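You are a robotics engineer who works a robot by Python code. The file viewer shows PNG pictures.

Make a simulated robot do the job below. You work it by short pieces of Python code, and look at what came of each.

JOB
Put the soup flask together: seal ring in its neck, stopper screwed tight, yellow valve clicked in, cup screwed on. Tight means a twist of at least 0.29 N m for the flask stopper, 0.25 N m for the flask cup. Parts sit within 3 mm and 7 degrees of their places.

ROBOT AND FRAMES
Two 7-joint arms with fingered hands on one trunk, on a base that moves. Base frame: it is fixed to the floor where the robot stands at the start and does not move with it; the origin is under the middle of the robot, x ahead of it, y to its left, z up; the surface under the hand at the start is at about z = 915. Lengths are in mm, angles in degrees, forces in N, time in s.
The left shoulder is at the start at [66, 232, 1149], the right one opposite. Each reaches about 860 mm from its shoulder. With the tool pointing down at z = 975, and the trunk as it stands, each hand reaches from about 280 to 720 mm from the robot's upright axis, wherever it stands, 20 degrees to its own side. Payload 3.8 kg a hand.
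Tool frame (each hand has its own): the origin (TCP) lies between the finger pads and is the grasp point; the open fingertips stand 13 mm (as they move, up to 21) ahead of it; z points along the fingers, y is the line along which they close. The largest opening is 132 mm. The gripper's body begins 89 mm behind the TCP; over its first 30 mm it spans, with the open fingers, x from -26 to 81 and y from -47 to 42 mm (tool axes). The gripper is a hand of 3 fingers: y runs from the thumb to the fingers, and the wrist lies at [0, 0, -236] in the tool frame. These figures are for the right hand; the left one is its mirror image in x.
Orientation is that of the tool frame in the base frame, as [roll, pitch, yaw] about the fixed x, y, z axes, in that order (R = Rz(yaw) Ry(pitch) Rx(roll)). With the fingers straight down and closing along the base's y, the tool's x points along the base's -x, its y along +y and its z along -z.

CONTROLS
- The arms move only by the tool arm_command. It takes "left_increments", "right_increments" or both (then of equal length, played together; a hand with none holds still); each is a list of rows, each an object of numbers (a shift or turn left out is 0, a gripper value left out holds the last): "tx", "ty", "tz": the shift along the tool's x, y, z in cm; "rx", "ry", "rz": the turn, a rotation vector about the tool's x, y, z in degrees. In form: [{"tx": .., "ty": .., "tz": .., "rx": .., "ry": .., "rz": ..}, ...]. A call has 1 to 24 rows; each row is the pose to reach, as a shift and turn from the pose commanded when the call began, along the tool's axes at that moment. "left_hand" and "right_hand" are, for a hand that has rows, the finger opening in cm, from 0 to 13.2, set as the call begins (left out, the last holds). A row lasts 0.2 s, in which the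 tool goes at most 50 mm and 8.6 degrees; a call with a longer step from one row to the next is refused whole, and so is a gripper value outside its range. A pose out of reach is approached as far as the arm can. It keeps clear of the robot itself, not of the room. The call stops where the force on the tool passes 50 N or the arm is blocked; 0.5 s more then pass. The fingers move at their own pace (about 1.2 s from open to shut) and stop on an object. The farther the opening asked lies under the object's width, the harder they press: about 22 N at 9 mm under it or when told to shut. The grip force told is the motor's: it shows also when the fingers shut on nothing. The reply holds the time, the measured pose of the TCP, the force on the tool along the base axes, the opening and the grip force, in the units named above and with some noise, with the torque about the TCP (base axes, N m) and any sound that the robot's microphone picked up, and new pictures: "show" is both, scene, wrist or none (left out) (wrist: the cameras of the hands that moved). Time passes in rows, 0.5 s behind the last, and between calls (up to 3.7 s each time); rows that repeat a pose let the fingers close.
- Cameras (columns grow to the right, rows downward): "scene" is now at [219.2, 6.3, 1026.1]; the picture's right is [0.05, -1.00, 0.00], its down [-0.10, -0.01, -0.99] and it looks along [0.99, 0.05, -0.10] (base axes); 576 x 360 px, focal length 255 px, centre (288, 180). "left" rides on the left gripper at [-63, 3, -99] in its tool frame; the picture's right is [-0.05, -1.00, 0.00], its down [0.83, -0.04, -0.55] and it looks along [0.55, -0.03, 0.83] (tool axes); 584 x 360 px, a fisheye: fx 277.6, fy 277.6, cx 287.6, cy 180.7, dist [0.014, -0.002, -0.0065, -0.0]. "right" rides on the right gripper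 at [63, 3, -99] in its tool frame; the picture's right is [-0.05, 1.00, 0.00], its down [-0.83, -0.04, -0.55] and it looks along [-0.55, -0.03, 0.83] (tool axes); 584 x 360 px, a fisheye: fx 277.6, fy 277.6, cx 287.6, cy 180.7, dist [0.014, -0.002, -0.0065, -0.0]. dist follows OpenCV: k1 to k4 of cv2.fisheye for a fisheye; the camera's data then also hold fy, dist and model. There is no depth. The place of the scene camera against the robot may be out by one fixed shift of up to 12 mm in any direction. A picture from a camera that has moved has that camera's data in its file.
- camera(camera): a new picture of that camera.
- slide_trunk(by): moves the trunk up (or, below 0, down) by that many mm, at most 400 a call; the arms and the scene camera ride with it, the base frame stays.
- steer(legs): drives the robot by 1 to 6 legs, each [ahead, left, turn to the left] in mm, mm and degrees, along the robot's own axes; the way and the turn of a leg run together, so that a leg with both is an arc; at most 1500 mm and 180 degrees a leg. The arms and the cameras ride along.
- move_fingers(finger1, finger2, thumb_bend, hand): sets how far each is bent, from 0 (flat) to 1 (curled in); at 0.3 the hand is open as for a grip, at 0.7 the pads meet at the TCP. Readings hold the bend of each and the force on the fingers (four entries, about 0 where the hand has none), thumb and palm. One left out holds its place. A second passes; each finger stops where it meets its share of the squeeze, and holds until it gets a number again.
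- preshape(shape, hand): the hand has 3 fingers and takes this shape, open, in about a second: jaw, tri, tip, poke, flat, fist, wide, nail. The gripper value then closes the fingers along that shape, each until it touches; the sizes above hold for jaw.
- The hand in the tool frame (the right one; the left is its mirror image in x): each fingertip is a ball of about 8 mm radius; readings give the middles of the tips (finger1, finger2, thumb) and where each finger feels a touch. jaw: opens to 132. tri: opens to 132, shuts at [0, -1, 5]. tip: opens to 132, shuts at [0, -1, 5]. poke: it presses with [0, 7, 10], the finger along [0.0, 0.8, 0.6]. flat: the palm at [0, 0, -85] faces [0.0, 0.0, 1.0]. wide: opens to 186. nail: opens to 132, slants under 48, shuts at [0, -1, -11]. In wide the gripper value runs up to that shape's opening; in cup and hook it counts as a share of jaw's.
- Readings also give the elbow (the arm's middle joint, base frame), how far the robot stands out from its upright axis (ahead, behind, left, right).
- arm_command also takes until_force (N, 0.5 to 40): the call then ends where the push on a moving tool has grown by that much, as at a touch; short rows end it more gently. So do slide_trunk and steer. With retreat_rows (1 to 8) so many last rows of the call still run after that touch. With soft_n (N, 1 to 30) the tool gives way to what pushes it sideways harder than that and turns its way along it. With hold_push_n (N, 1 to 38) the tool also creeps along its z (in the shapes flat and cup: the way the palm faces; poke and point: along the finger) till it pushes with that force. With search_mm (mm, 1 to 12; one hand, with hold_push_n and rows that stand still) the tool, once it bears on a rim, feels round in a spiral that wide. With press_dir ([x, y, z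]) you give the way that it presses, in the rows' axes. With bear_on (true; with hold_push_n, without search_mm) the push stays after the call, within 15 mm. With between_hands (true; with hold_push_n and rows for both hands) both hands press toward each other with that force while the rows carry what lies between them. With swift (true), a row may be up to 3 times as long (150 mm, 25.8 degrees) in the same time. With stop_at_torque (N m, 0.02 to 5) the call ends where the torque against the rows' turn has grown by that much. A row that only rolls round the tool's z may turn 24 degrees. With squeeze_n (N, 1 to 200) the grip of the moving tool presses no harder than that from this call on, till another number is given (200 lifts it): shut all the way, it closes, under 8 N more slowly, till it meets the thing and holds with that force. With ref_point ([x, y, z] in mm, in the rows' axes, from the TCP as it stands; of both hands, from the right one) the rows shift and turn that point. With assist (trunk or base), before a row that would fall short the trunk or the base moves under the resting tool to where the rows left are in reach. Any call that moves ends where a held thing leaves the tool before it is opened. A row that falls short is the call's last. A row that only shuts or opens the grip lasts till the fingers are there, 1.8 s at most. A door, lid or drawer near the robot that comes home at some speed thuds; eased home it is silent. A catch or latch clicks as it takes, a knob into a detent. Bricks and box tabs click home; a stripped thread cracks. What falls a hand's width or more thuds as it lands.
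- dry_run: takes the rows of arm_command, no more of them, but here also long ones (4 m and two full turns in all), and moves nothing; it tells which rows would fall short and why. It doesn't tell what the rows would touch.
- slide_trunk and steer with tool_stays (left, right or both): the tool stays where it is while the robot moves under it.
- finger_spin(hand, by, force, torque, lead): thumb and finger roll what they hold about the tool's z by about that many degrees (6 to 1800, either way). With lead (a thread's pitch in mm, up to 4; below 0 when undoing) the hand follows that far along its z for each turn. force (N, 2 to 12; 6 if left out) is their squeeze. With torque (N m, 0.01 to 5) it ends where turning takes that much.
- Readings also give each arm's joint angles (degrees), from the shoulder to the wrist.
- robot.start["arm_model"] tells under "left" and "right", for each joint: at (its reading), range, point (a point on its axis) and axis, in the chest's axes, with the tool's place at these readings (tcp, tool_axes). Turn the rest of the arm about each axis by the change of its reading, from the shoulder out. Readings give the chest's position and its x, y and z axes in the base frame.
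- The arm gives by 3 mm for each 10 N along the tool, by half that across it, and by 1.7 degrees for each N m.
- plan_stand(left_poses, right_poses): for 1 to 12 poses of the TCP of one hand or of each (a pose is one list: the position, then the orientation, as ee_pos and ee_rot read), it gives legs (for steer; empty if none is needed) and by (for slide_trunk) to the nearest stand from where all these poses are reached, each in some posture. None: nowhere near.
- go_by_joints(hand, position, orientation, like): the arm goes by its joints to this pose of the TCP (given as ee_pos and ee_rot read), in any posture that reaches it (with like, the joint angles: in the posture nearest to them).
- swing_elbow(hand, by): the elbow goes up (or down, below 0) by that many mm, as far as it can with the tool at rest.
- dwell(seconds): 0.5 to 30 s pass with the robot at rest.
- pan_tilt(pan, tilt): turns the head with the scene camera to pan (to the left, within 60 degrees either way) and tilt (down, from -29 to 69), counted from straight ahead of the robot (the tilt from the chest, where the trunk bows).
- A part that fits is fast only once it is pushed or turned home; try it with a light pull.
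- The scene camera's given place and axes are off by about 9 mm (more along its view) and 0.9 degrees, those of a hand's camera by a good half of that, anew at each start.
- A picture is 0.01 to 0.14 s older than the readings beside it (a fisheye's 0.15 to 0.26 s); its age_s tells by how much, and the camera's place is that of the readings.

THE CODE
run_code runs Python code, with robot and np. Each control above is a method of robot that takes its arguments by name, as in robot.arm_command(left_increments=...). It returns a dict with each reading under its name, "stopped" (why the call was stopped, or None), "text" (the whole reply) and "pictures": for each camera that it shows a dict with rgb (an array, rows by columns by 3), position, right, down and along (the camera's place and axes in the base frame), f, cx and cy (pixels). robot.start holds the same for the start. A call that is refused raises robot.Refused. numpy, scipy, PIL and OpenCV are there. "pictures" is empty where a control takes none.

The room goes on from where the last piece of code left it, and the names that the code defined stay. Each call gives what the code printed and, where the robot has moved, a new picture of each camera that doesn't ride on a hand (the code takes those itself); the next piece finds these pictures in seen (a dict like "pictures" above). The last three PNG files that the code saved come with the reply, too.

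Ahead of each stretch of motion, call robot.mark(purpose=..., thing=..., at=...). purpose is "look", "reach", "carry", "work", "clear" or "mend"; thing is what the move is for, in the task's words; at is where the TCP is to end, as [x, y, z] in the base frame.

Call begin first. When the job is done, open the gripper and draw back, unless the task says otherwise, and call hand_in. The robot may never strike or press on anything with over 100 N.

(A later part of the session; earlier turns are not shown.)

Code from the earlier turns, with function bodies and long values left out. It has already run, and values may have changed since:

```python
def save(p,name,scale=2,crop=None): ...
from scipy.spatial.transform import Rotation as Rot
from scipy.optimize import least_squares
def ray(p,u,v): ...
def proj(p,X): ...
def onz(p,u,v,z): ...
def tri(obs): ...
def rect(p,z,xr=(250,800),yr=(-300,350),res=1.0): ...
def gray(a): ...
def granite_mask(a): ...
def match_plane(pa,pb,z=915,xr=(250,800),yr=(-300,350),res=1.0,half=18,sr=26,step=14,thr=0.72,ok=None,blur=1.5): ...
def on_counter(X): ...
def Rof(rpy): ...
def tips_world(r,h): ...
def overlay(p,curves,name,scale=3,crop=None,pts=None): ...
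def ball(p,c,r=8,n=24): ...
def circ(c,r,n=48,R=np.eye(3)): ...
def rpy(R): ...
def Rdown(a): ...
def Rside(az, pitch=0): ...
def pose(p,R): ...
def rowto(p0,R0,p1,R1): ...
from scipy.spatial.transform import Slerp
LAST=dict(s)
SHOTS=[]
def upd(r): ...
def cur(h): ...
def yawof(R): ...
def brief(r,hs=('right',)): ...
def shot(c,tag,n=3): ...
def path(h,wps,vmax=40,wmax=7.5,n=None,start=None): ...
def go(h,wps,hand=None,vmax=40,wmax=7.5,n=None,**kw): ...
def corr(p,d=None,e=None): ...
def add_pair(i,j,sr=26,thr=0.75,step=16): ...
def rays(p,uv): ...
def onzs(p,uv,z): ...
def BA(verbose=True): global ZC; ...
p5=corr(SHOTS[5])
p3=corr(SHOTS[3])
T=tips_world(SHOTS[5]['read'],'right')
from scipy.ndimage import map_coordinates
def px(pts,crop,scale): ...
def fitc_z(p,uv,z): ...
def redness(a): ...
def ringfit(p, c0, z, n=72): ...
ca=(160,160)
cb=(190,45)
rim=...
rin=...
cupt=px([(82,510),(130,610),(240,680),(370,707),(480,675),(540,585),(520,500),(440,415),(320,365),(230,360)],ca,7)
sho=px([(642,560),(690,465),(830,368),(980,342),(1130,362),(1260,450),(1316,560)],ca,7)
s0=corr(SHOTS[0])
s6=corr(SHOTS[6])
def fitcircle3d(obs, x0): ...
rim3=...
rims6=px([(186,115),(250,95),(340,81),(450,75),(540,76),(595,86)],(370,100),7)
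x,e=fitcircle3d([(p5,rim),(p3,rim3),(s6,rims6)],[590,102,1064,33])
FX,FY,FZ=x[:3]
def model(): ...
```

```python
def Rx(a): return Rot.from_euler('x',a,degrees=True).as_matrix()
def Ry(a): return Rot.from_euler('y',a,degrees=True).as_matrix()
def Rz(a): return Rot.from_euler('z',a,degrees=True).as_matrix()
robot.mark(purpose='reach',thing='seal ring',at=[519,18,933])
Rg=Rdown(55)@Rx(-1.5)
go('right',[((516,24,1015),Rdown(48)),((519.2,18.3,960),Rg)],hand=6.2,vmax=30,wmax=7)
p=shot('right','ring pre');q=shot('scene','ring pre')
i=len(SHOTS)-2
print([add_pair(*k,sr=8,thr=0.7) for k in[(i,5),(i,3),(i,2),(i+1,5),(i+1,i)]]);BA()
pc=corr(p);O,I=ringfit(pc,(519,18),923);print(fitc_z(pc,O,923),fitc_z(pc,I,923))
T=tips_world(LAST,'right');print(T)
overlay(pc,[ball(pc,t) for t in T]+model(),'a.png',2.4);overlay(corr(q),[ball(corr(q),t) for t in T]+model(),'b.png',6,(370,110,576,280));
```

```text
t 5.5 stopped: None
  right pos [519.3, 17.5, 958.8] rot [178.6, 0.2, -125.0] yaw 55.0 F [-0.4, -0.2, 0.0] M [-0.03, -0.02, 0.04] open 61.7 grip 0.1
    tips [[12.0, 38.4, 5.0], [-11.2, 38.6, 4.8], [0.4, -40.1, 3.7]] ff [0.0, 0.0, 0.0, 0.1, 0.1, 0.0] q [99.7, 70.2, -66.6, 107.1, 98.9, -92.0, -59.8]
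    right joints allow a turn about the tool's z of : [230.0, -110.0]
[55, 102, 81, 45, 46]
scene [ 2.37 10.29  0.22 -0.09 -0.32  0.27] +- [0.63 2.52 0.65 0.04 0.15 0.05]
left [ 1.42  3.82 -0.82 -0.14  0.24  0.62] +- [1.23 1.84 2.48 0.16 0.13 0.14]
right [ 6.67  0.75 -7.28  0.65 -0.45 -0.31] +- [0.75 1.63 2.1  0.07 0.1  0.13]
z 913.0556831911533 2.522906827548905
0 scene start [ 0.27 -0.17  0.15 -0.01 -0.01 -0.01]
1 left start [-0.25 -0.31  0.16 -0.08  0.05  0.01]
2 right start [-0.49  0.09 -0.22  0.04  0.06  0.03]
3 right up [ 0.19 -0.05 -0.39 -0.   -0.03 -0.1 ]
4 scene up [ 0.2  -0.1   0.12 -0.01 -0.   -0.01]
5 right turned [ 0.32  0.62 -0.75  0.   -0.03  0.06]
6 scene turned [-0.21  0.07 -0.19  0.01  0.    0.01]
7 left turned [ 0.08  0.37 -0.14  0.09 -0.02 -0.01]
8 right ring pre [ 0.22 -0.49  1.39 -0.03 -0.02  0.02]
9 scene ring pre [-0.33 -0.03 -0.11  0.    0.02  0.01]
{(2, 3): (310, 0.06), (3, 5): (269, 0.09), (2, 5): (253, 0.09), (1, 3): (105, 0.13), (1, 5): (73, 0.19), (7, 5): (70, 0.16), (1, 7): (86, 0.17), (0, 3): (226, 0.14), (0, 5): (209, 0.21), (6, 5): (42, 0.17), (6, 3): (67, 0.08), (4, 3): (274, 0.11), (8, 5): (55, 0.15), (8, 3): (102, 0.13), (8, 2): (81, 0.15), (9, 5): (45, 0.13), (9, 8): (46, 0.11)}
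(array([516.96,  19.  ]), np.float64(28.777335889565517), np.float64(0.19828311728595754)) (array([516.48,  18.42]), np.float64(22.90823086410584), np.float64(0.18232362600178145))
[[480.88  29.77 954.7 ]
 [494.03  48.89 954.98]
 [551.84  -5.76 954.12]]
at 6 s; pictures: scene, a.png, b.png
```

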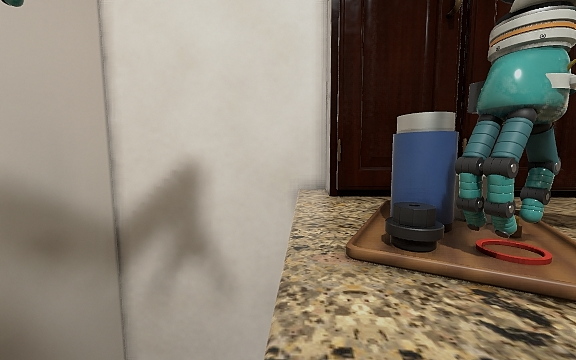

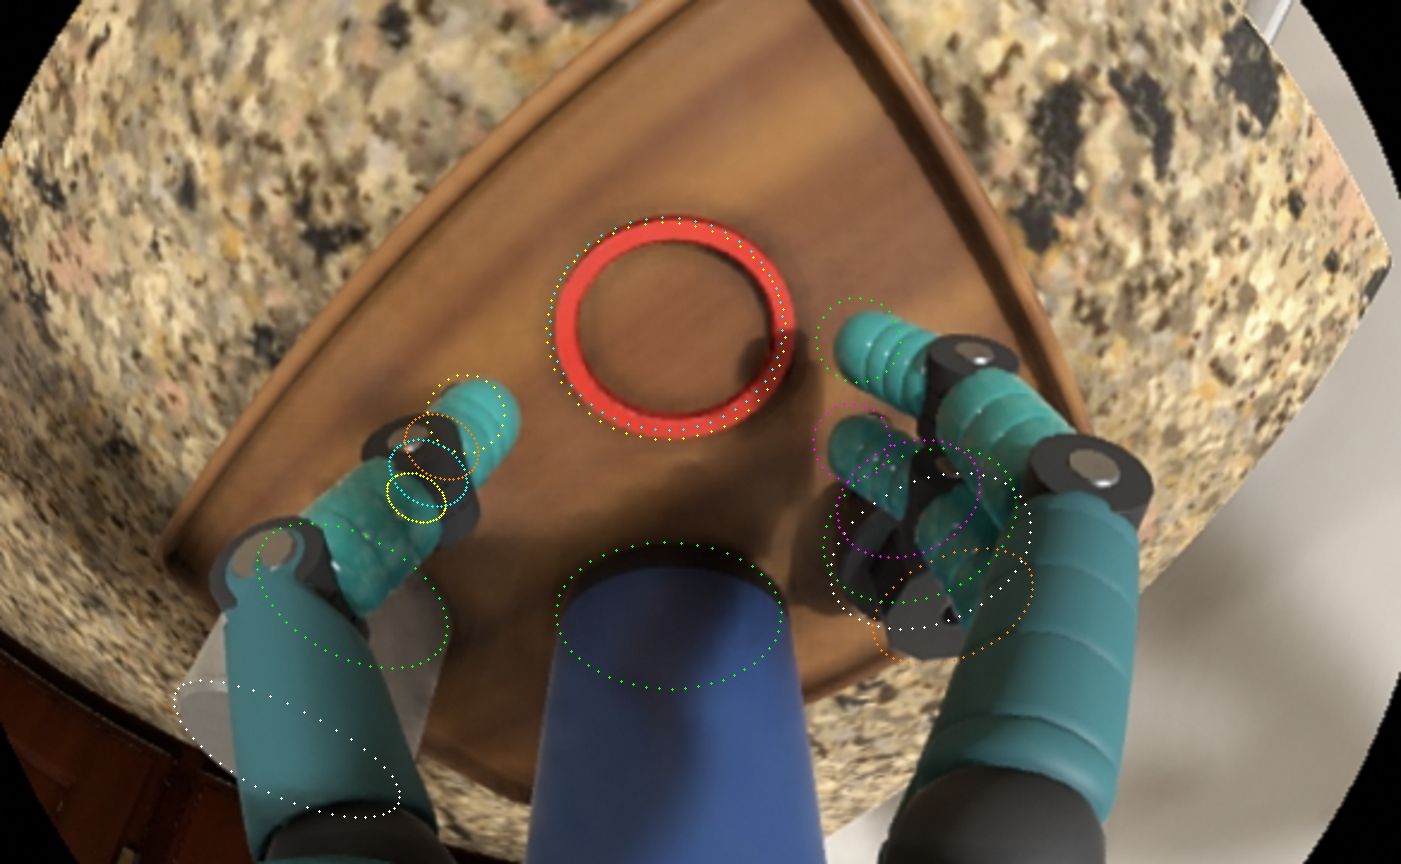

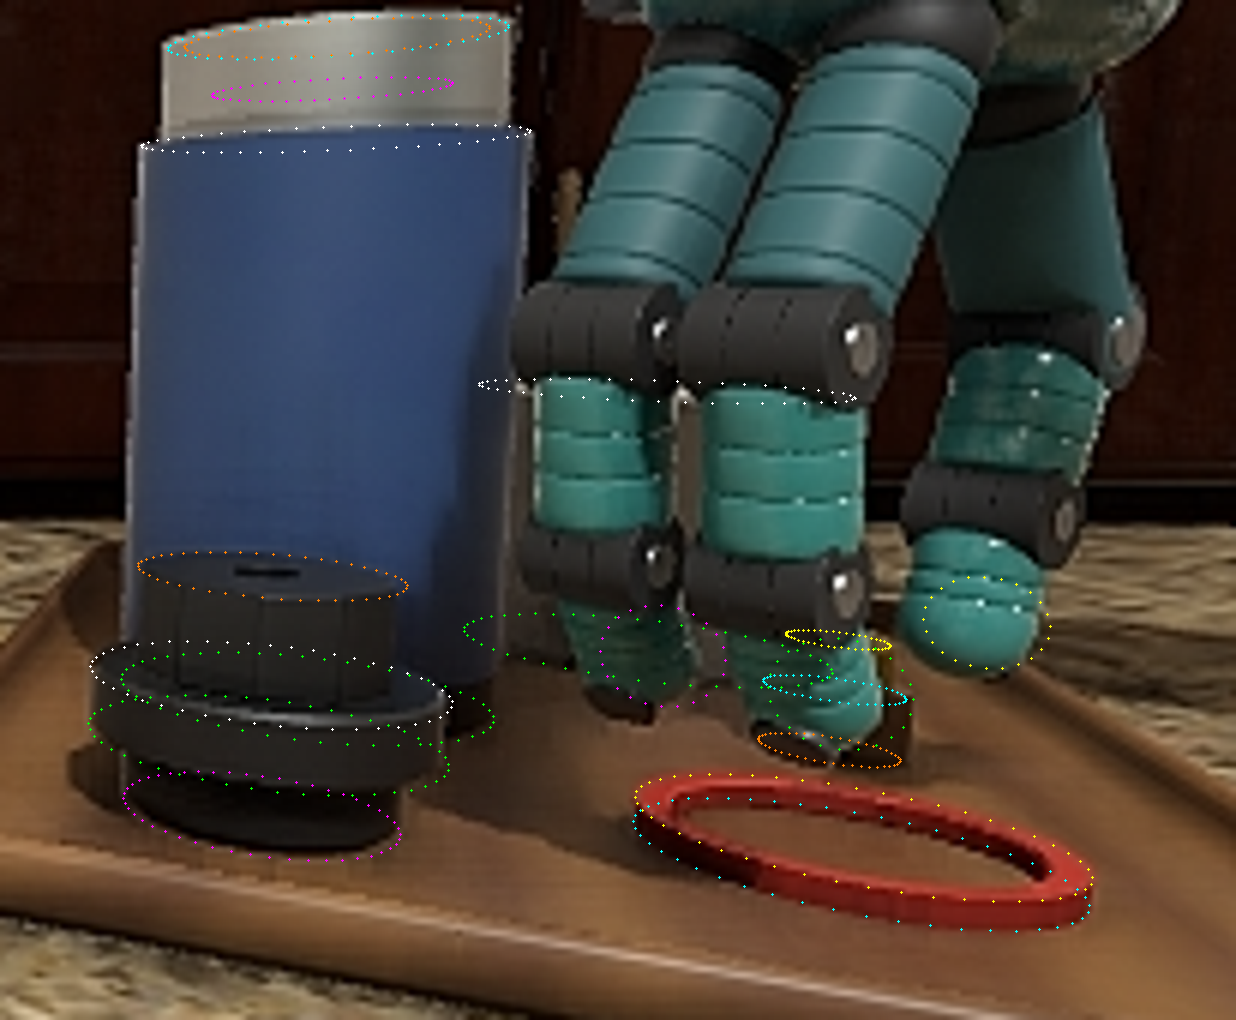

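```python
save(SHOTS[0],'a.png',14,(375,150,440,210));save(SHOTS[9],'b.png',14,(455,185,555,250));save(SHOTS[4],'c.png',10,(400,35,560,105))
```

```text
at 6 s; pictures: a.png, b.png, c.png
```

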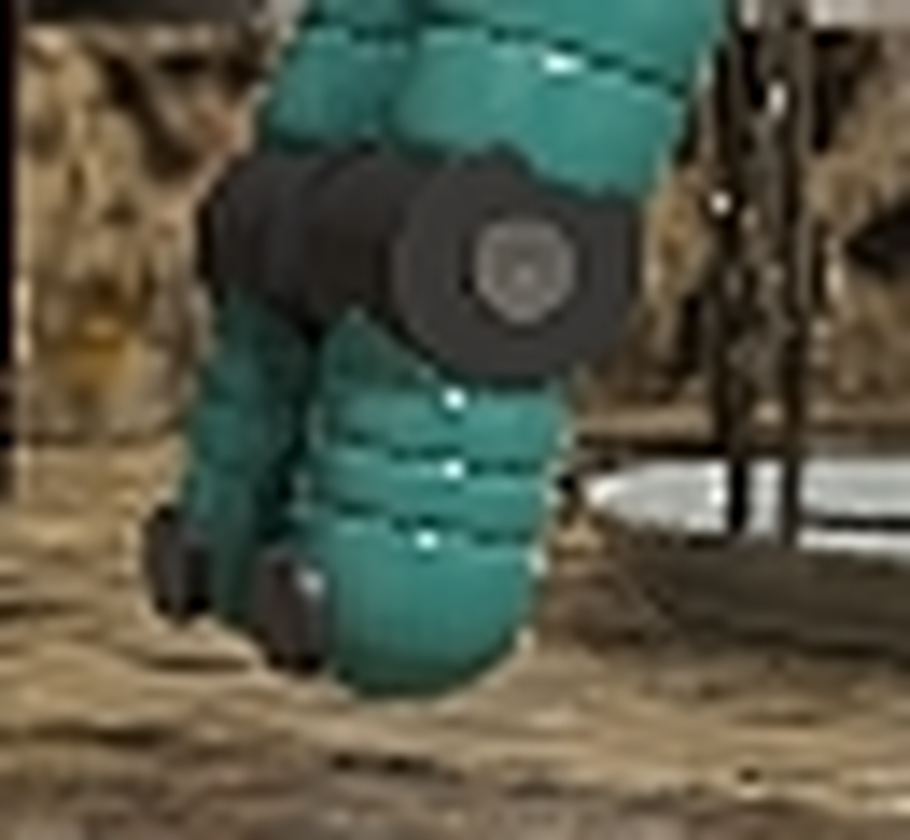

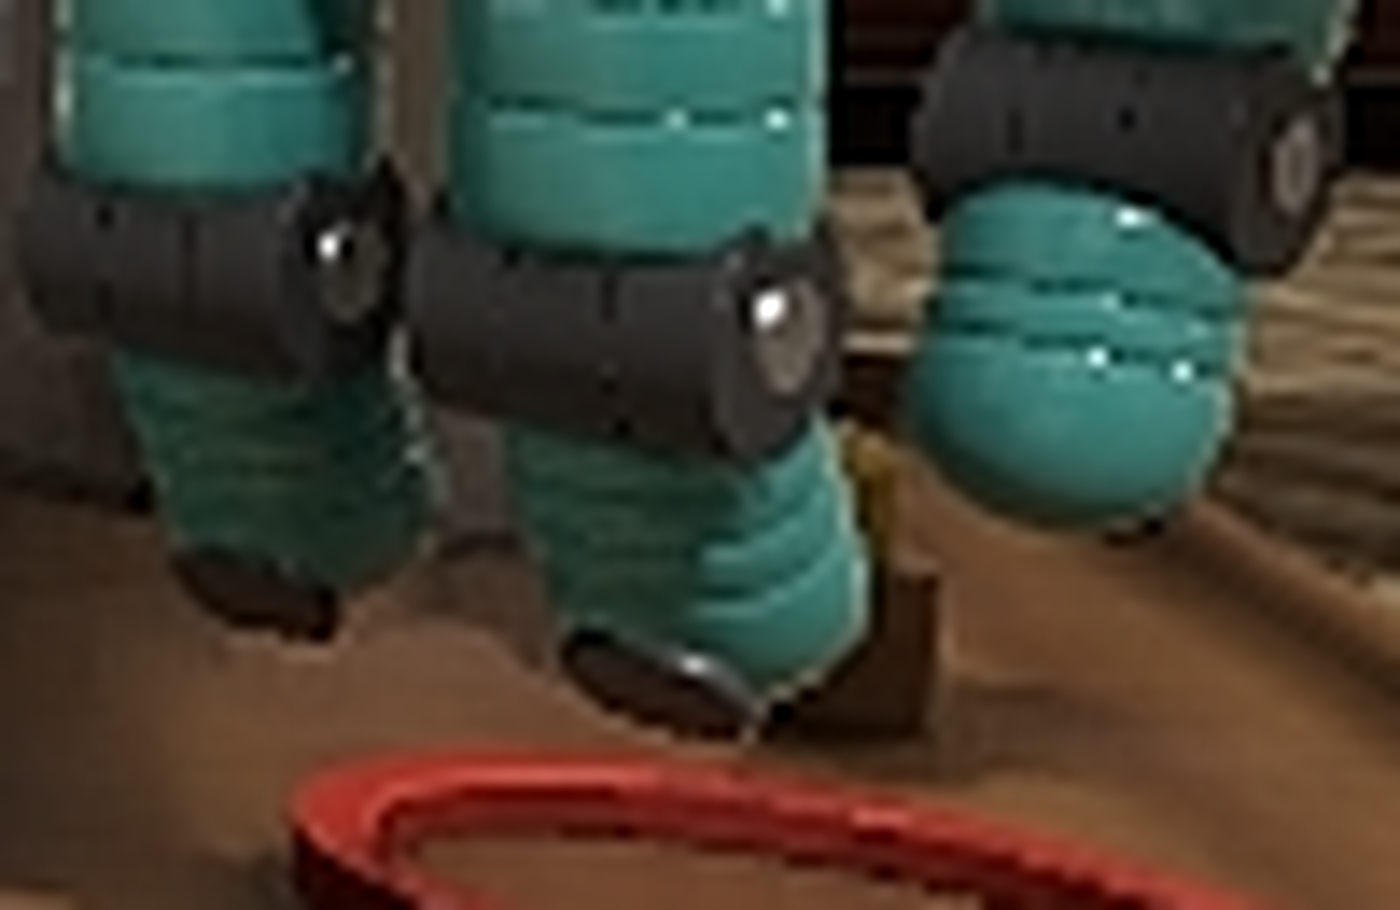

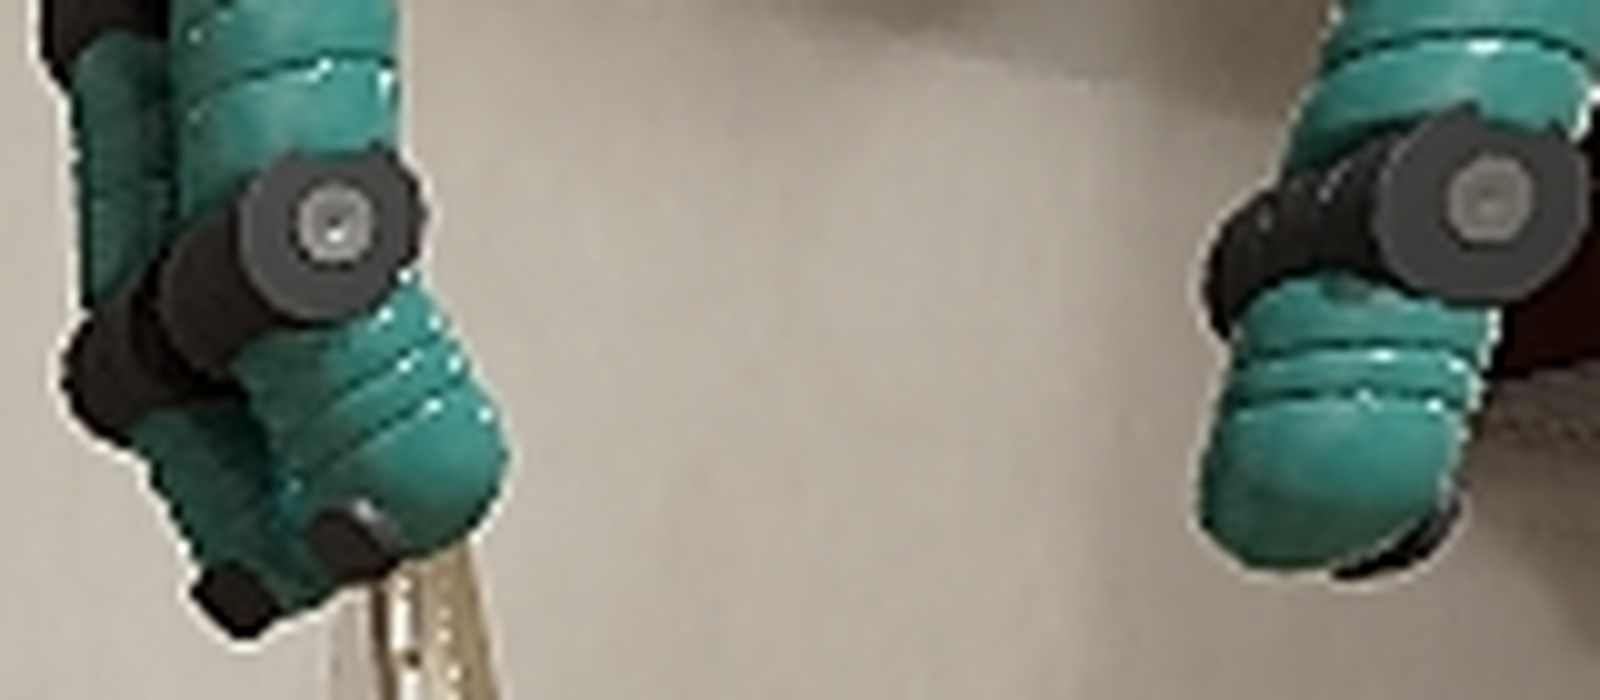

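```python
def rows_abs(h,poses,start=None):
    p0,R0=start if start is not None else cur(h);return [rowto(p0,R0,p,R) for p,R in poses]
def cmd(h,poses,hand=None,start=None,**kw):
    a={h+'_increments':rows_abs(h,poses,start)}
    if hand is not None:a[h+'_hand']=hand
    r=upd(robot.arm_command(**a,**kw));brief(r,(h,));return r
p0,R0=cur('right');Rg=Rdown(55);sl=Slerp([0,1],Rot.from_matrix([R0,Rg]))
zs=[954,949,944,940,937.5,936,935,934,933,932,931,930,929,928,927,926]
ps=[]
for k,z in enumerate(zs):
    f=min(1,(k+1)/4);ps.append((np.r_[p0[:2]+(np.array([517.8,18.8])-p0[:2])*f,z],sl(f).as_matrix()))
r=cmd('right',ps,until_force=2.5)
print(r['text'])
p=shot('right','ring down');q=shot('scene','ring down')
save(p,'a.png',4,(150,90,450,260));save(q,'b.png',10,(440,200,576,280))
```

```text
t 8.2 stopped: stopped in row 11 (right hand): the force on the tool changed by as much as was asked; the commanded pose now lies on the row's line, as far along as the tool got
  right pos [516.4, 19.3, 934.9] rot [-180.0, 0.0, -125.2] yaw 54.8 F [0.3, 0.2, 0.7] M [0.02, 0.0, 0.0] open 61.7 grip 0.0
    tips [[12.0, 38.4, 5.0], [-11.2, 38.6, 4.8], [0.4, -40.1, 3.7]] ff [0.3, 0.3, 0.0, 0.1, 0.1, 0.0] q [97.8, 68.8, -67.9, 108.2, 95.4, -90.5, -58.1]
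    right_touch : [[11.9, 40.1, 15.0], [-11.1, 38.8, 14.6], None]
    right joints allow a turn about the tool's z of : [230.0, -110.0]
    stopped in row 11 (right hand) : the force on the tool changed by as much as was asked; the commanded pose now lies on the row's line, as far along as the tool got
time: 8.2
left_ee_pos: [323.8, 391.3, 1182.6]
left_ee_rot: [180.0, -0.1, -154.9]
left_ft_force: [-1.2, -0.2, 0.3]
left_moment: [0.01, 0.01, 0.01]
left_opening: 131.9
left_finger_force: 0.1
left_shape: jaw
left_bend: [0.3, 0.3, 0.3]
left_finger forces: [0.0, 0.0, 0.0, 0.1, 0.0, 0.0]
left_fingertips: [[-11.6, 74.6, 4.6], [12.2, 73.2, 5.0], [-0.1, -75.6, 4.1]]
left_joint angles: [137.8, 72.4, -82.4, 91.2, 120.6, -107.6, 142.8]
left_elbow: [64.2, 494.9, 1315.9]
right_ee_pos: [516.4, 19.3, 934.9]
right_ee_rot: [-180.0, 0.0, -125.2]
right_ft_force: [0.3, 0.2, 0.7]
right_moment: [0.02, 0.0, 0.0]
right_opening: 61.7
right_finger_force: 0.0
right_shape: jaw
right_bend: [0.51, 0.51, 0.51]
right_finger forces: [0.3, 0.3, 0.0, 0.1, 0.1, 0.0]
right_fingertips: [[12.0, 38.4, 5.0], [-11.2, 38.6, 4.8], [0.4, -40.1, 3.7]]
right_touch: [[11.9, 40.1, 15.0], [-11.1, 38.8, 14.6], -]
right_joint angles: [97.8, 68.8, -67.9, 108.2, 95.4, -90.5, -58.1]
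right_elbow: [472.1, -275.8, 1166.8]
right joints allow a turn about the tool's z of: [230.0, -110.0]
trunk travel left (down, up): [-427.0, 55.0]
robot x, y, heading: [3.5, -2.7, 25.4]
stands out: [546.0, 280.0, 494.0, 515.0]
chest position: [20.0, 8.8, 1130.6]
chest axes: [[0.8527, 0.3987, -0.3375], [-0.4236, 0.9059, 0.0], [0.3057, 0.1429, 0.9413]]
head pan, tilt: [3.1, 5.8]
stopped in row 11 (right hand): the force on the tool changed by as much as was asked; the commanded pose now lies on the row's line, as far along as the tool got
at 8 s; pictures: scene, a.png, b.png
```

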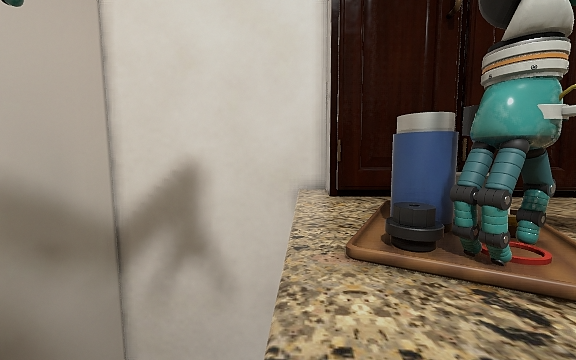

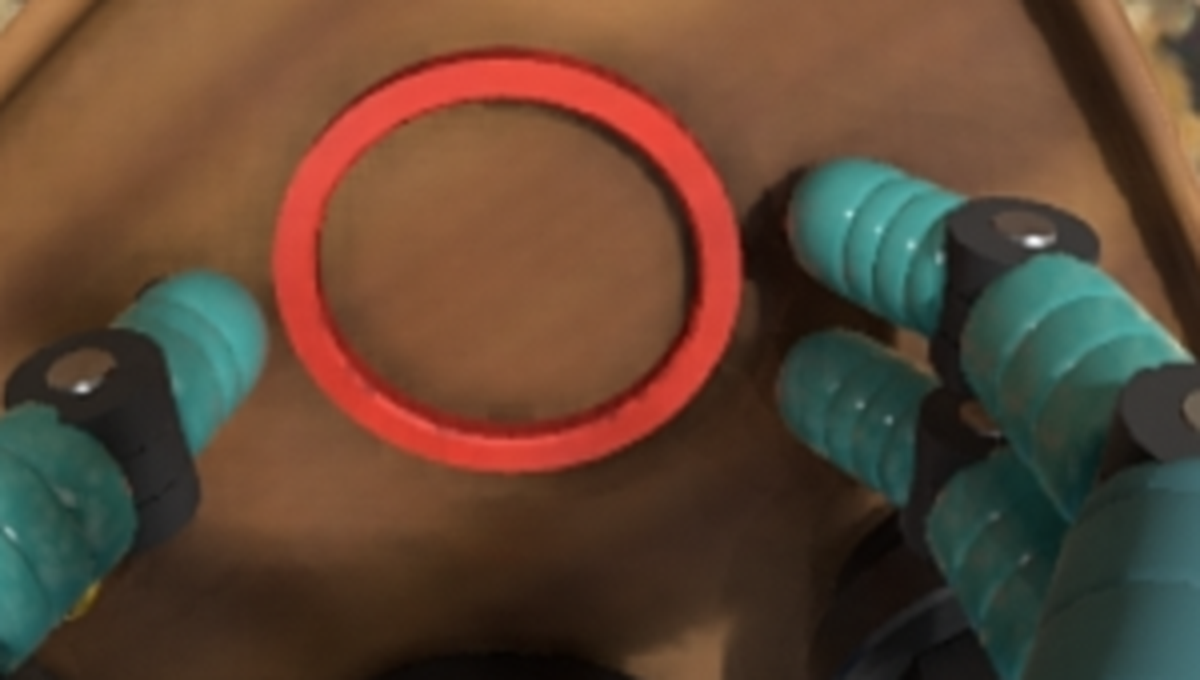

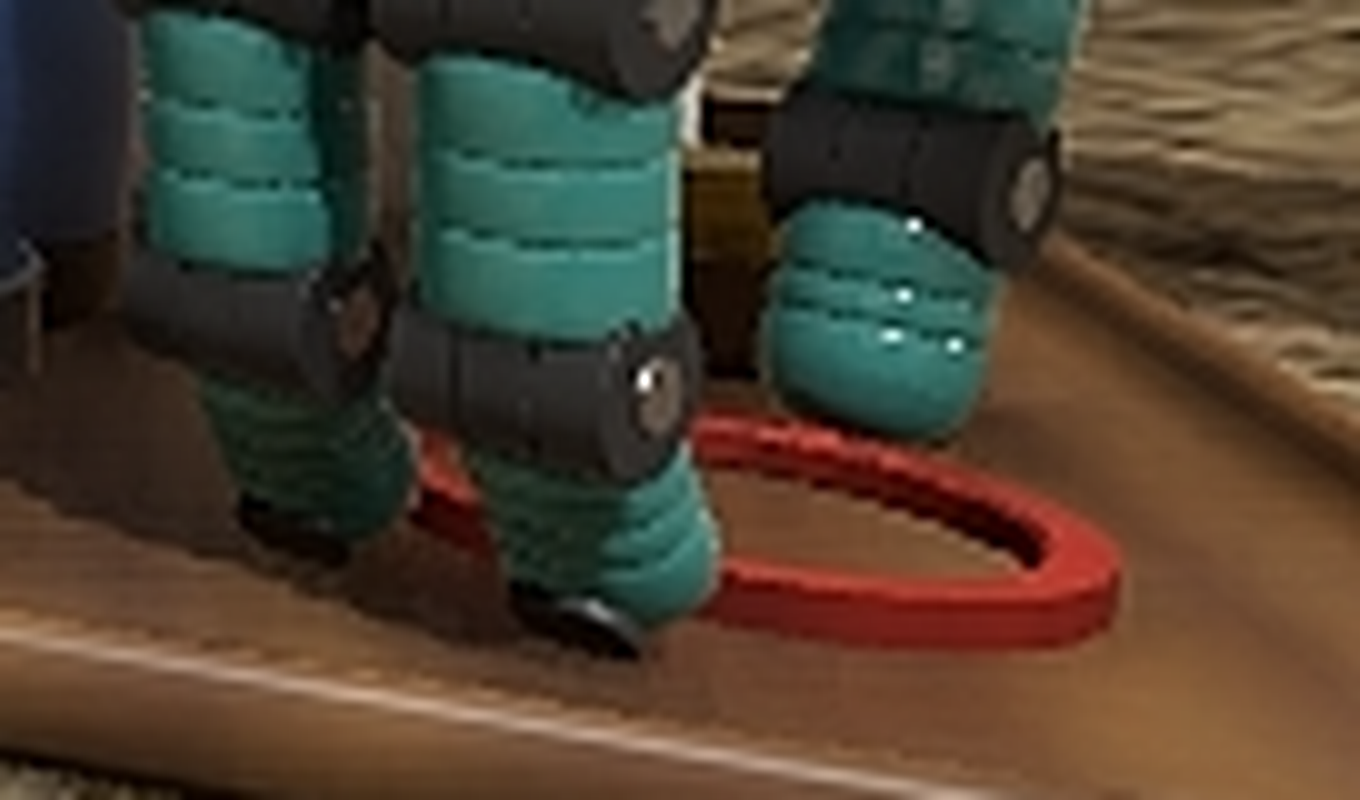

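```python
robot.mark(purpose='reach',thing='seal ring',at=[517,19,925])
p0,R0=cur('right')
r=cmd('right',[((517,19,z),Rdown(55)) for z in(941,950,955)])
r=upd(robot.preshape(shape='nail',hand='right'));brief(r)
r=cmd('right',[((517,19,z),Rdown(55)) for z in(954,952,950,948,946,945)],hand=6.8)
p=shot('right','ring nail');q=shot('scene','ring nail')
save(p,'a.png',4,(130,90,470,260));save(q,'b.png',10,(440,190,576,280))
```

```text
t 9.1 stopped: None
  right pos [518.1, 18.2, 954.1] rot [-179.9, 0.0, -124.6] yaw 55.4 F [0.0, -0.6, 0.0] M [0.03, 0.01, 0.03] open 61.8 grip 0.0
    tips [[12.0, 38.4, 5.0], [-11.2, 38.6, 4.8], [0.4, -40.1, 3.7]] ff [0.1, 0.0, 0.0, 0.0, 0.1, 0.1] q [99.4, 69.3, -66.7, 107.7, 97.1, -92.6, -59.0]
    right joints allow a turn about the tool's z of : [230.0, -110.0]
t 10.0 stopped: None
  right pos [517.9, 18.4, 954.2] rot [-179.9, 0.0, -124.6] yaw 55.4 F [0.2, -0.1, -0.3] M [0.03, -0.02, -0.02] open 131.2 grip 0.0
    tips [[11.9, 72.7, 6.2], [-12.5, 73.3, 5.9], [-0.3, -73.5, 5.5]] ff [0.0, 0.1, 0.0, 0.0, 0.0, 0.0] q [99.4, 69.2, -66.7, 107.7, 97.1, -92.6, -58.9]
t 11.7 stopped: None
  right pos [517.2, 18.4, 947.1] rot [179.9, 0.0, -125.2] yaw 54.8 F [-0.4, 0.7, -0.1] M [-0.01, 0.01, 0.0] open 68.8 grip 0.1
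    tips [[12.9, 39.9, 2.4], [-12.1, 39.6, 2.0], [0.5, -42.4, 3.1]] ff [0.1, 0.2, 0.0, 0.0, 0.0, 0.1] q [98.6, 69.0, -67.1, 107.9, 96.3, -91.8, -58.3]
    right joints allow a turn about the tool's z of : [230.0, -110.0]
at 12 s; pictures: scene, a.png, b.png
```

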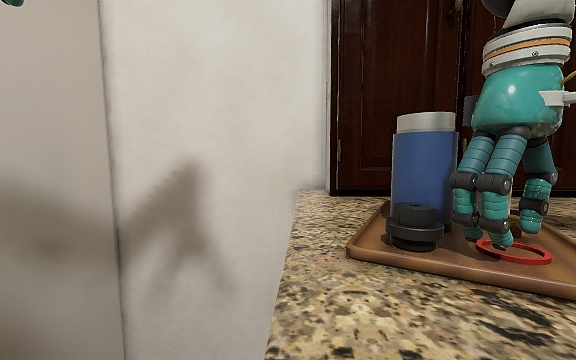

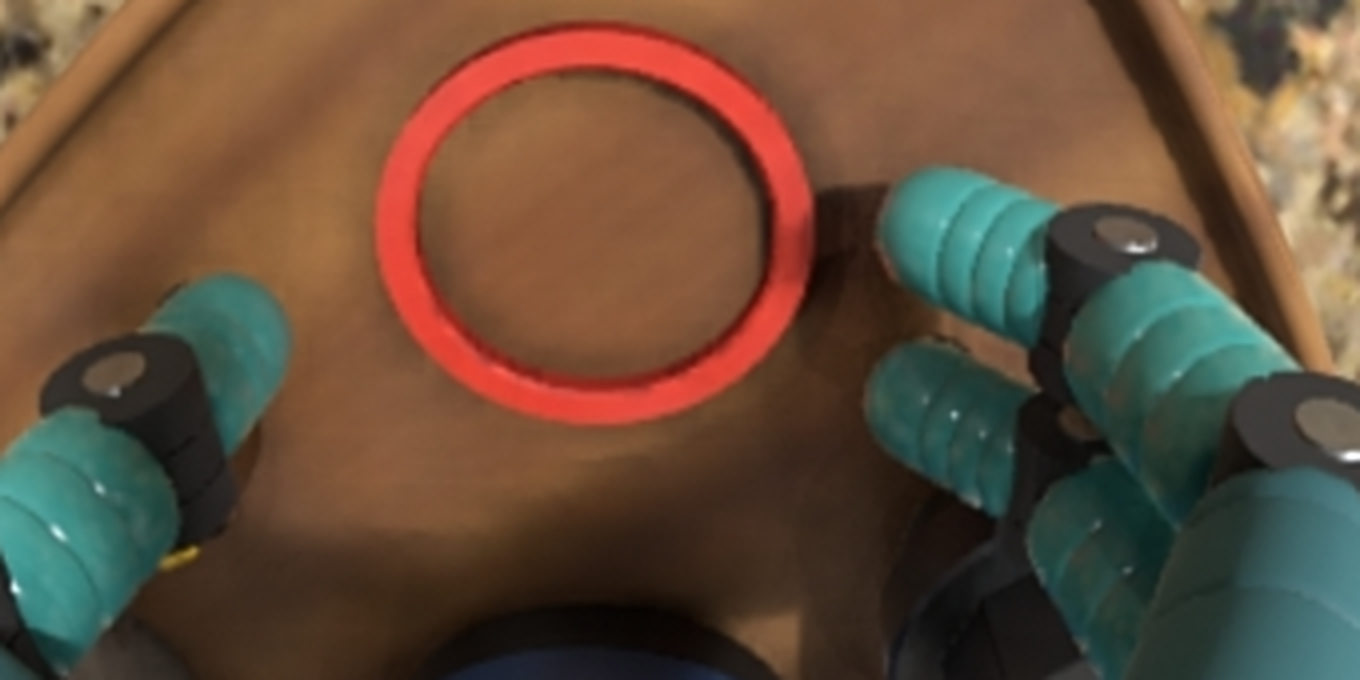

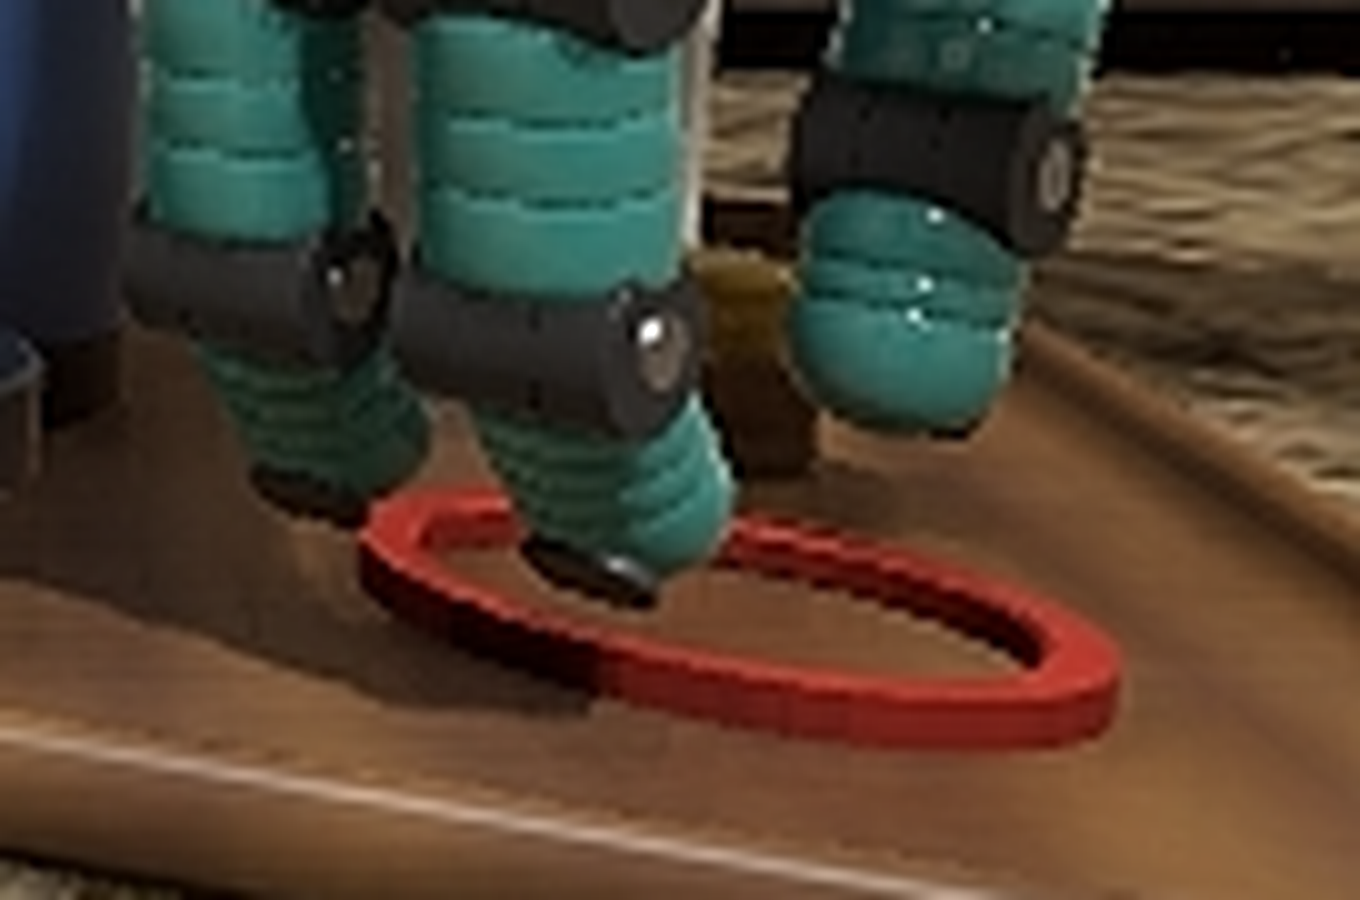

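```python
for i in(8,10,12):
    pc=corr(SHOTS[i]);O,I=ringfit(pc,(518,18),924);print(SHOTS[i]['tag'],fitc_z(pc,O,924),fitc_z(pc,I,924))
p0,R0=cur('right')
r=cmd('right',[((517.6,18.5,z),Rdown(55)) for z in(945,942,939,936,934,932.5,931,930,929,928,927,926,925,924,923,922)],hand=6.0,until_force=2.5)
p=shot('right','ring down2');q=shot('scene','ring down2')
save(p,'a.png',4,(130,90,470,260));save(q,'b.png',10,(440,190,576,280))
```

```text
ring pre (array([516.66,  18.64]), np.float64(28.580928928185703), np.float64(0.19428495855422978)) (array([516.2 ,  18.08]), np.float64(22.745039935968173), np.float64(0.18570171082110212))
ring down (array([515.39,  19.02]), np.float64(28.78510801096187), np.float64(0.2455121277284716)) (array([514.59,  18.32]), np.float64(22.687118688548285), np.float64(0.23774461611410122))
ring nail (array([514.67,  18.99]), np.float64(28.64255514896479), np.float64(0.24129156153023415)) (array([514.  ,  18.39]), np.float64(22.723028584362137), np.float64(0.19875618102728645))
t 14.7 stopped: stopped in row 12 (right hand): the force on the tool changed by as much as was asked; the commanded pose now lies on the row's line, as far along as the tool got
  right pos [516.6, 18.3, 927.4] rot [-180.0, 0.0, -125.2] yaw 54.8 F [0.0, -0.3, 0.6] M [-0.03, -0.02, -0.01] open 59.3 grip 0.1
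    tips [[11.9, 38.0, -2.8], [-12.3, 38.5, -2.7], [-0.4, -38.3, -4.0]] ff [0.0, 0.0, 0.0, 0.0, 0.6, 0.1] q [96.6, 68.6, -67.7, 108.4, 94.3, -90.2, -58.1]
    right_touch : [None, None, [0.1, -39.0, 6.4]]
    right joints allow a turn about the tool's z of : [230.0, -110.0]
    stopped in row 12 (right hand) : the force on the tool changed by as much as was asked; the commanded pose now lies on the row's line, as far along as the tool got
at 15 s; pictures: scene, a.png, b.png
```

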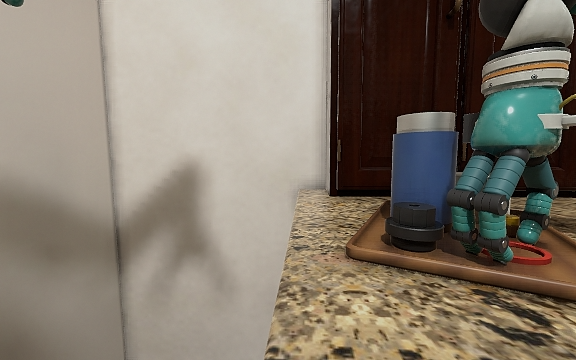

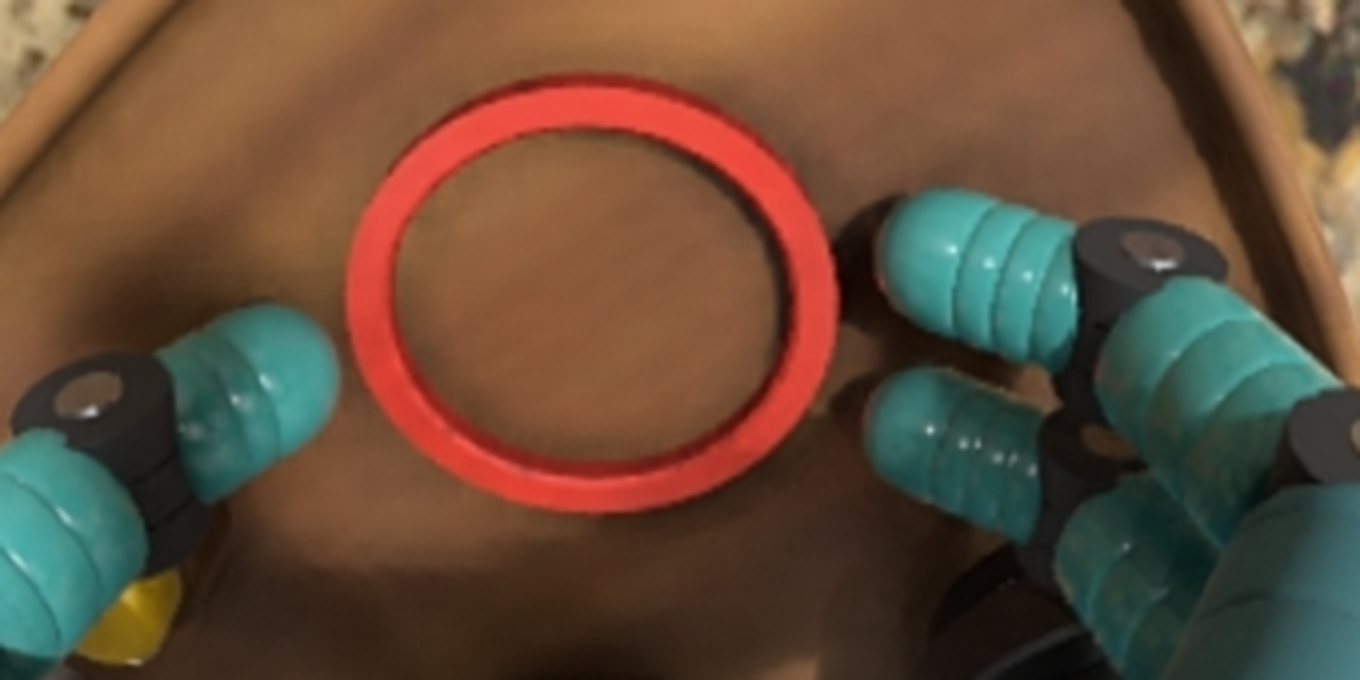

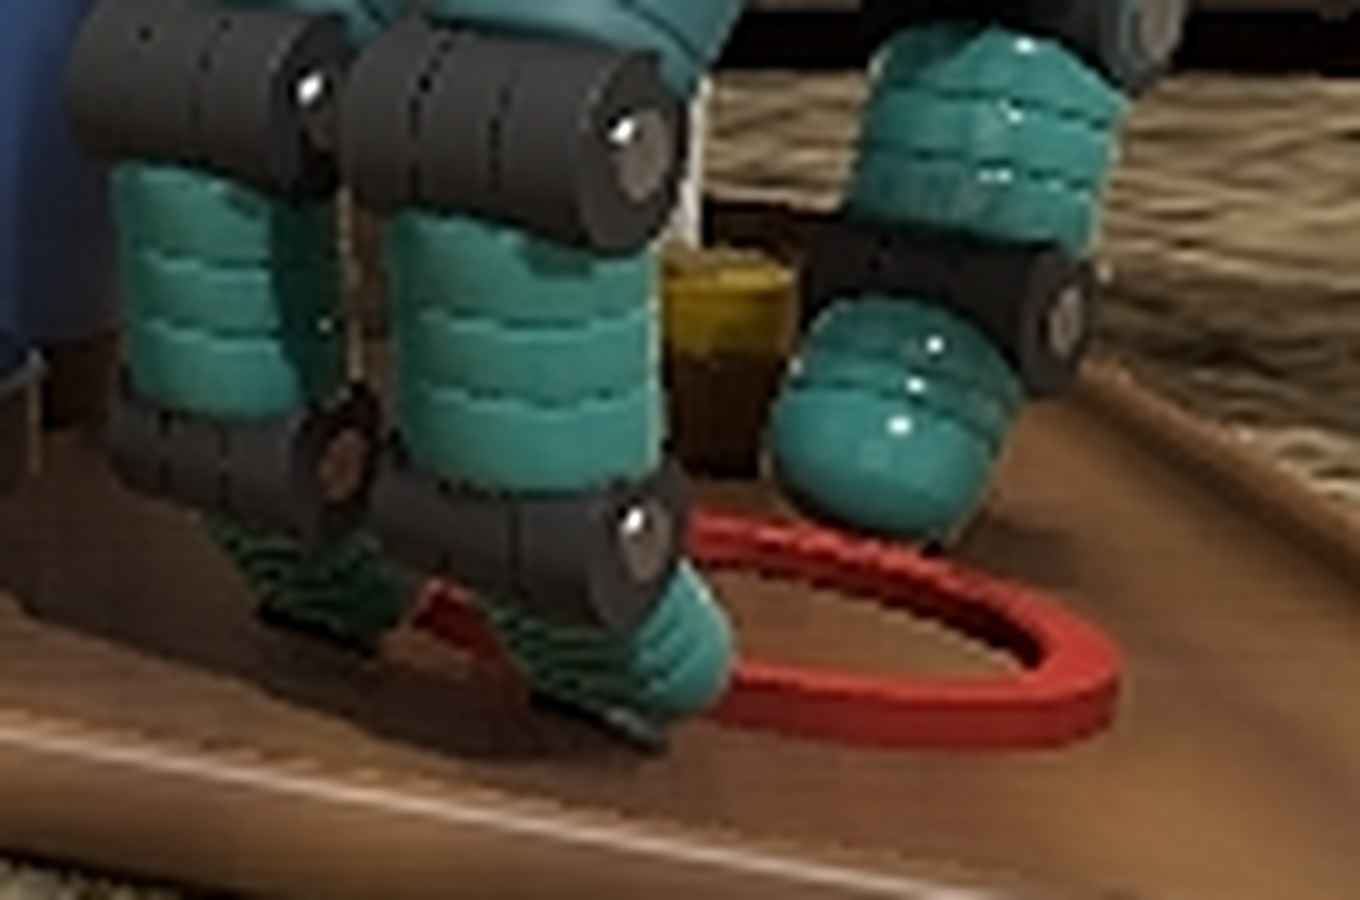

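```python
r=upd(robot.arm_command(right_increments=[{}]*8,right_hand=5.3,hold_push_n=3,squeeze_n=6));brief(r)
p=shot('right','ring close1');q=shot('scene','ring close1')
save(p,'a.png',4,(130,90,470,260));save(q,'b.png',10,(440,190,576,280))
```

```text
t 16.6 stopped: stopped in row 4 (right hand): the held thing left the tool; the commanded pose is now the measured one
  right pos [517.7, 20.2, 922.9] rot [179.9, 0.0, -125.2] yaw 54.8 F [0.5, -0.1, -0.1] M [-0.03, -0.03, 0.02] open 52.5 grip 0.1
    tips [[12.3, 35.3, -8.3], [-11.9, 34.3, -8.0], [0.3, -35.9, -7.5]] ff [0.1, 0.0, 0.0, 0.0, 0.0, 0.1] q [96.1, 68.5, -67.8, 108.4, 94.0, -89.8, -58.1]
    left_mean force : [0.03, 0.1, 0.08]
    right_mean force : [0.32, -0.22, 0.16]
    right joints allow a turn about the tool's z of : [230.0, -110.0]
    stopped in row 4 (right hand) : the held thing left the tool; the commanded pose is now the measured one
at 17 s; pictures: scene, a.png, b.png
```

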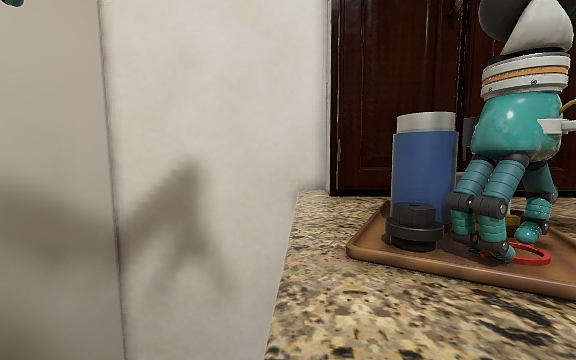

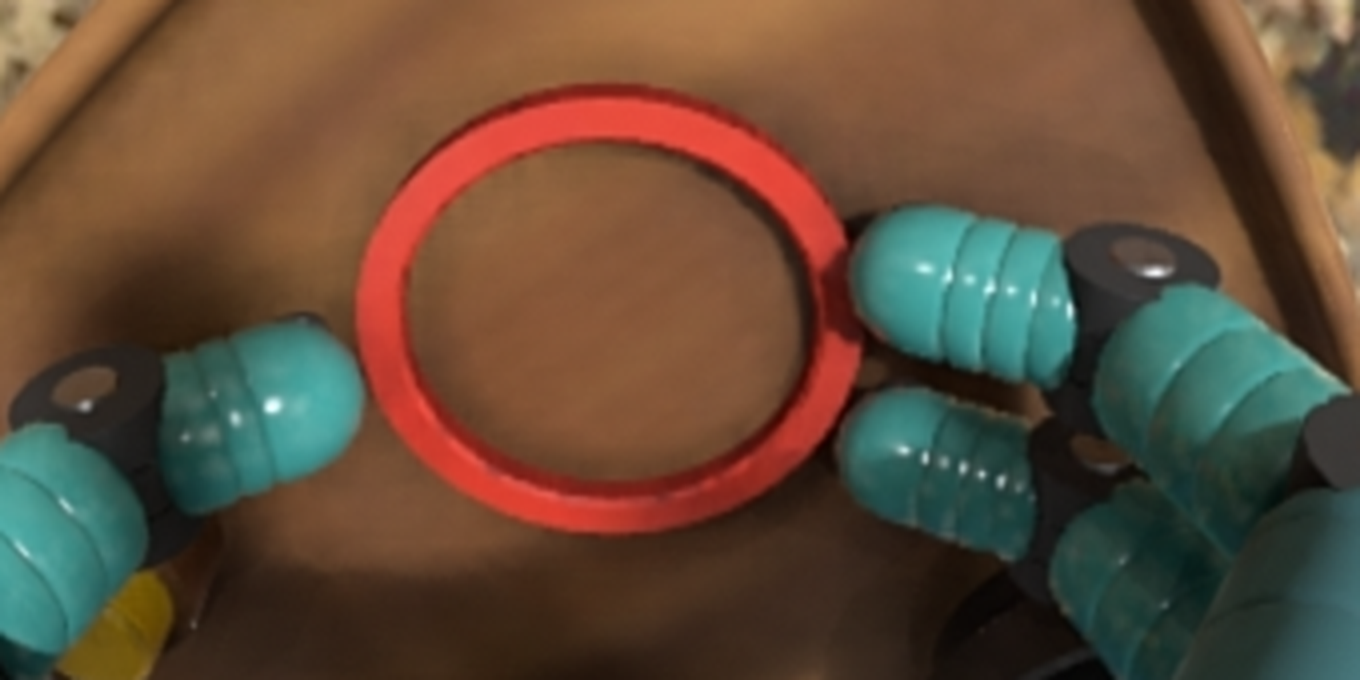

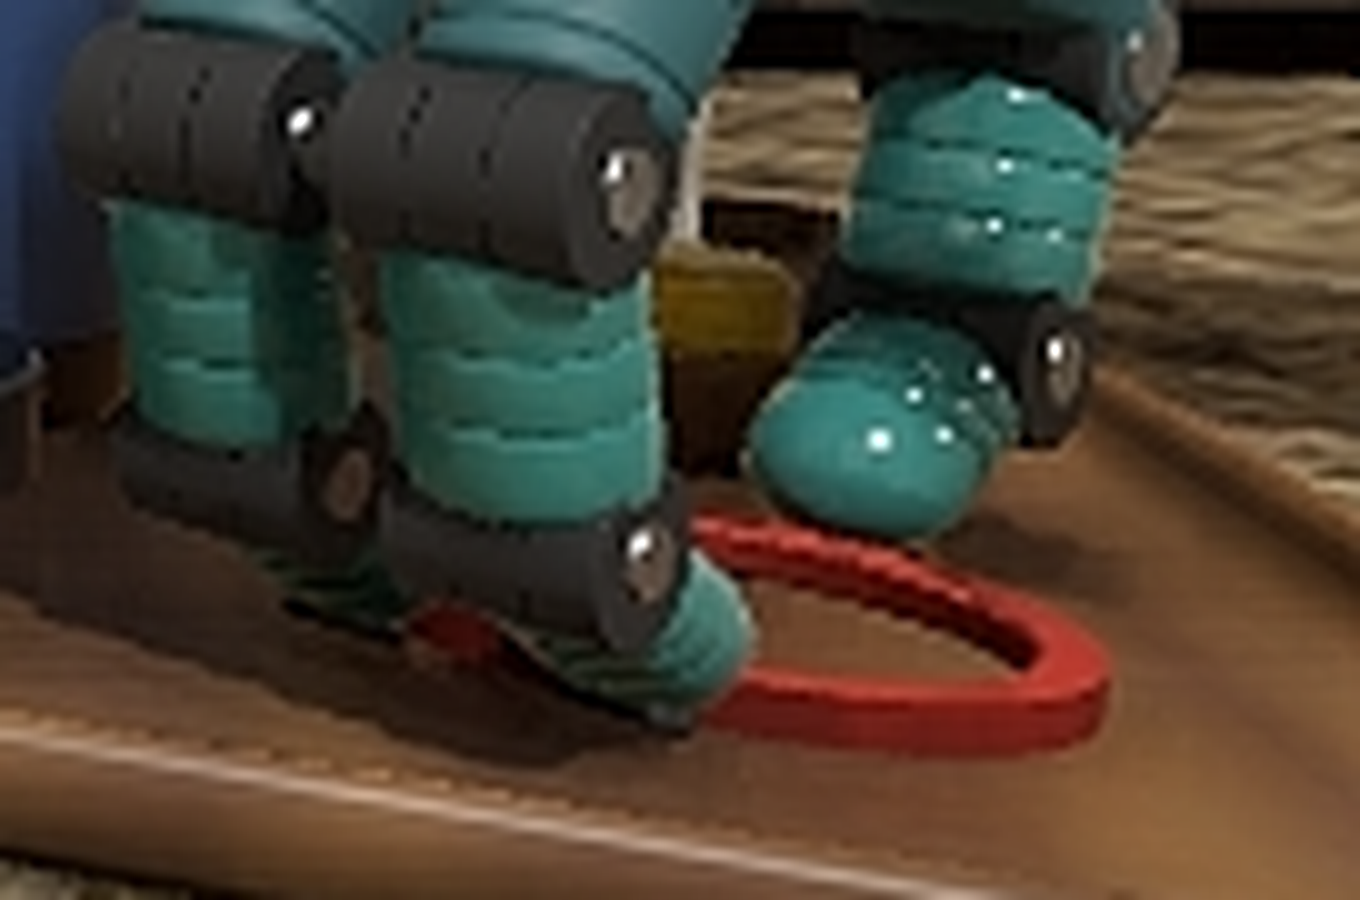

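```python
r=upd(robot.arm_command(right_increments=[{}]*4,hold_push_n=4));brief(r)
p=shot('right','ring press');q=shot('scene','ring press')
save(p,'a.png',4,(130,90,470,260));save(q,'b.png',10,(440,190,576,280))
```

```text
t 17.6 stopped: None
  right pos [518.0, 19.8, 920.9] rot [-179.9, 0.0, -125.1] yaw 54.9 F [-1.4, -1.4, 4.7] M [-0.03, 0.01, -0.04] open 52.6 grip 0.1
    tips [[12.3, 35.3, -8.3], [-11.9, 34.3, -8.0], [0.1, -34.2, -8.8]] ff [1.2, 1.3, 0.1, 0.0, 2.6, 0.1] q [96.0, 68.4, -67.8, 108.4, 93.6, -89.7, -58.0]
    left_mean force : [0.22, 0.07, 0.23]
    right_mean force : [0.14, -0.37, 3.04]
    right_touch : [[11.9, 31.4, 1.1], [-10.7, 31.8, 0.9], [0.8, -32.2, 1.2]]
    right joints allow a turn about the tool's z of : [230.0, -110.0]
at 18 s; pictures: scene, a.png, b.png
```

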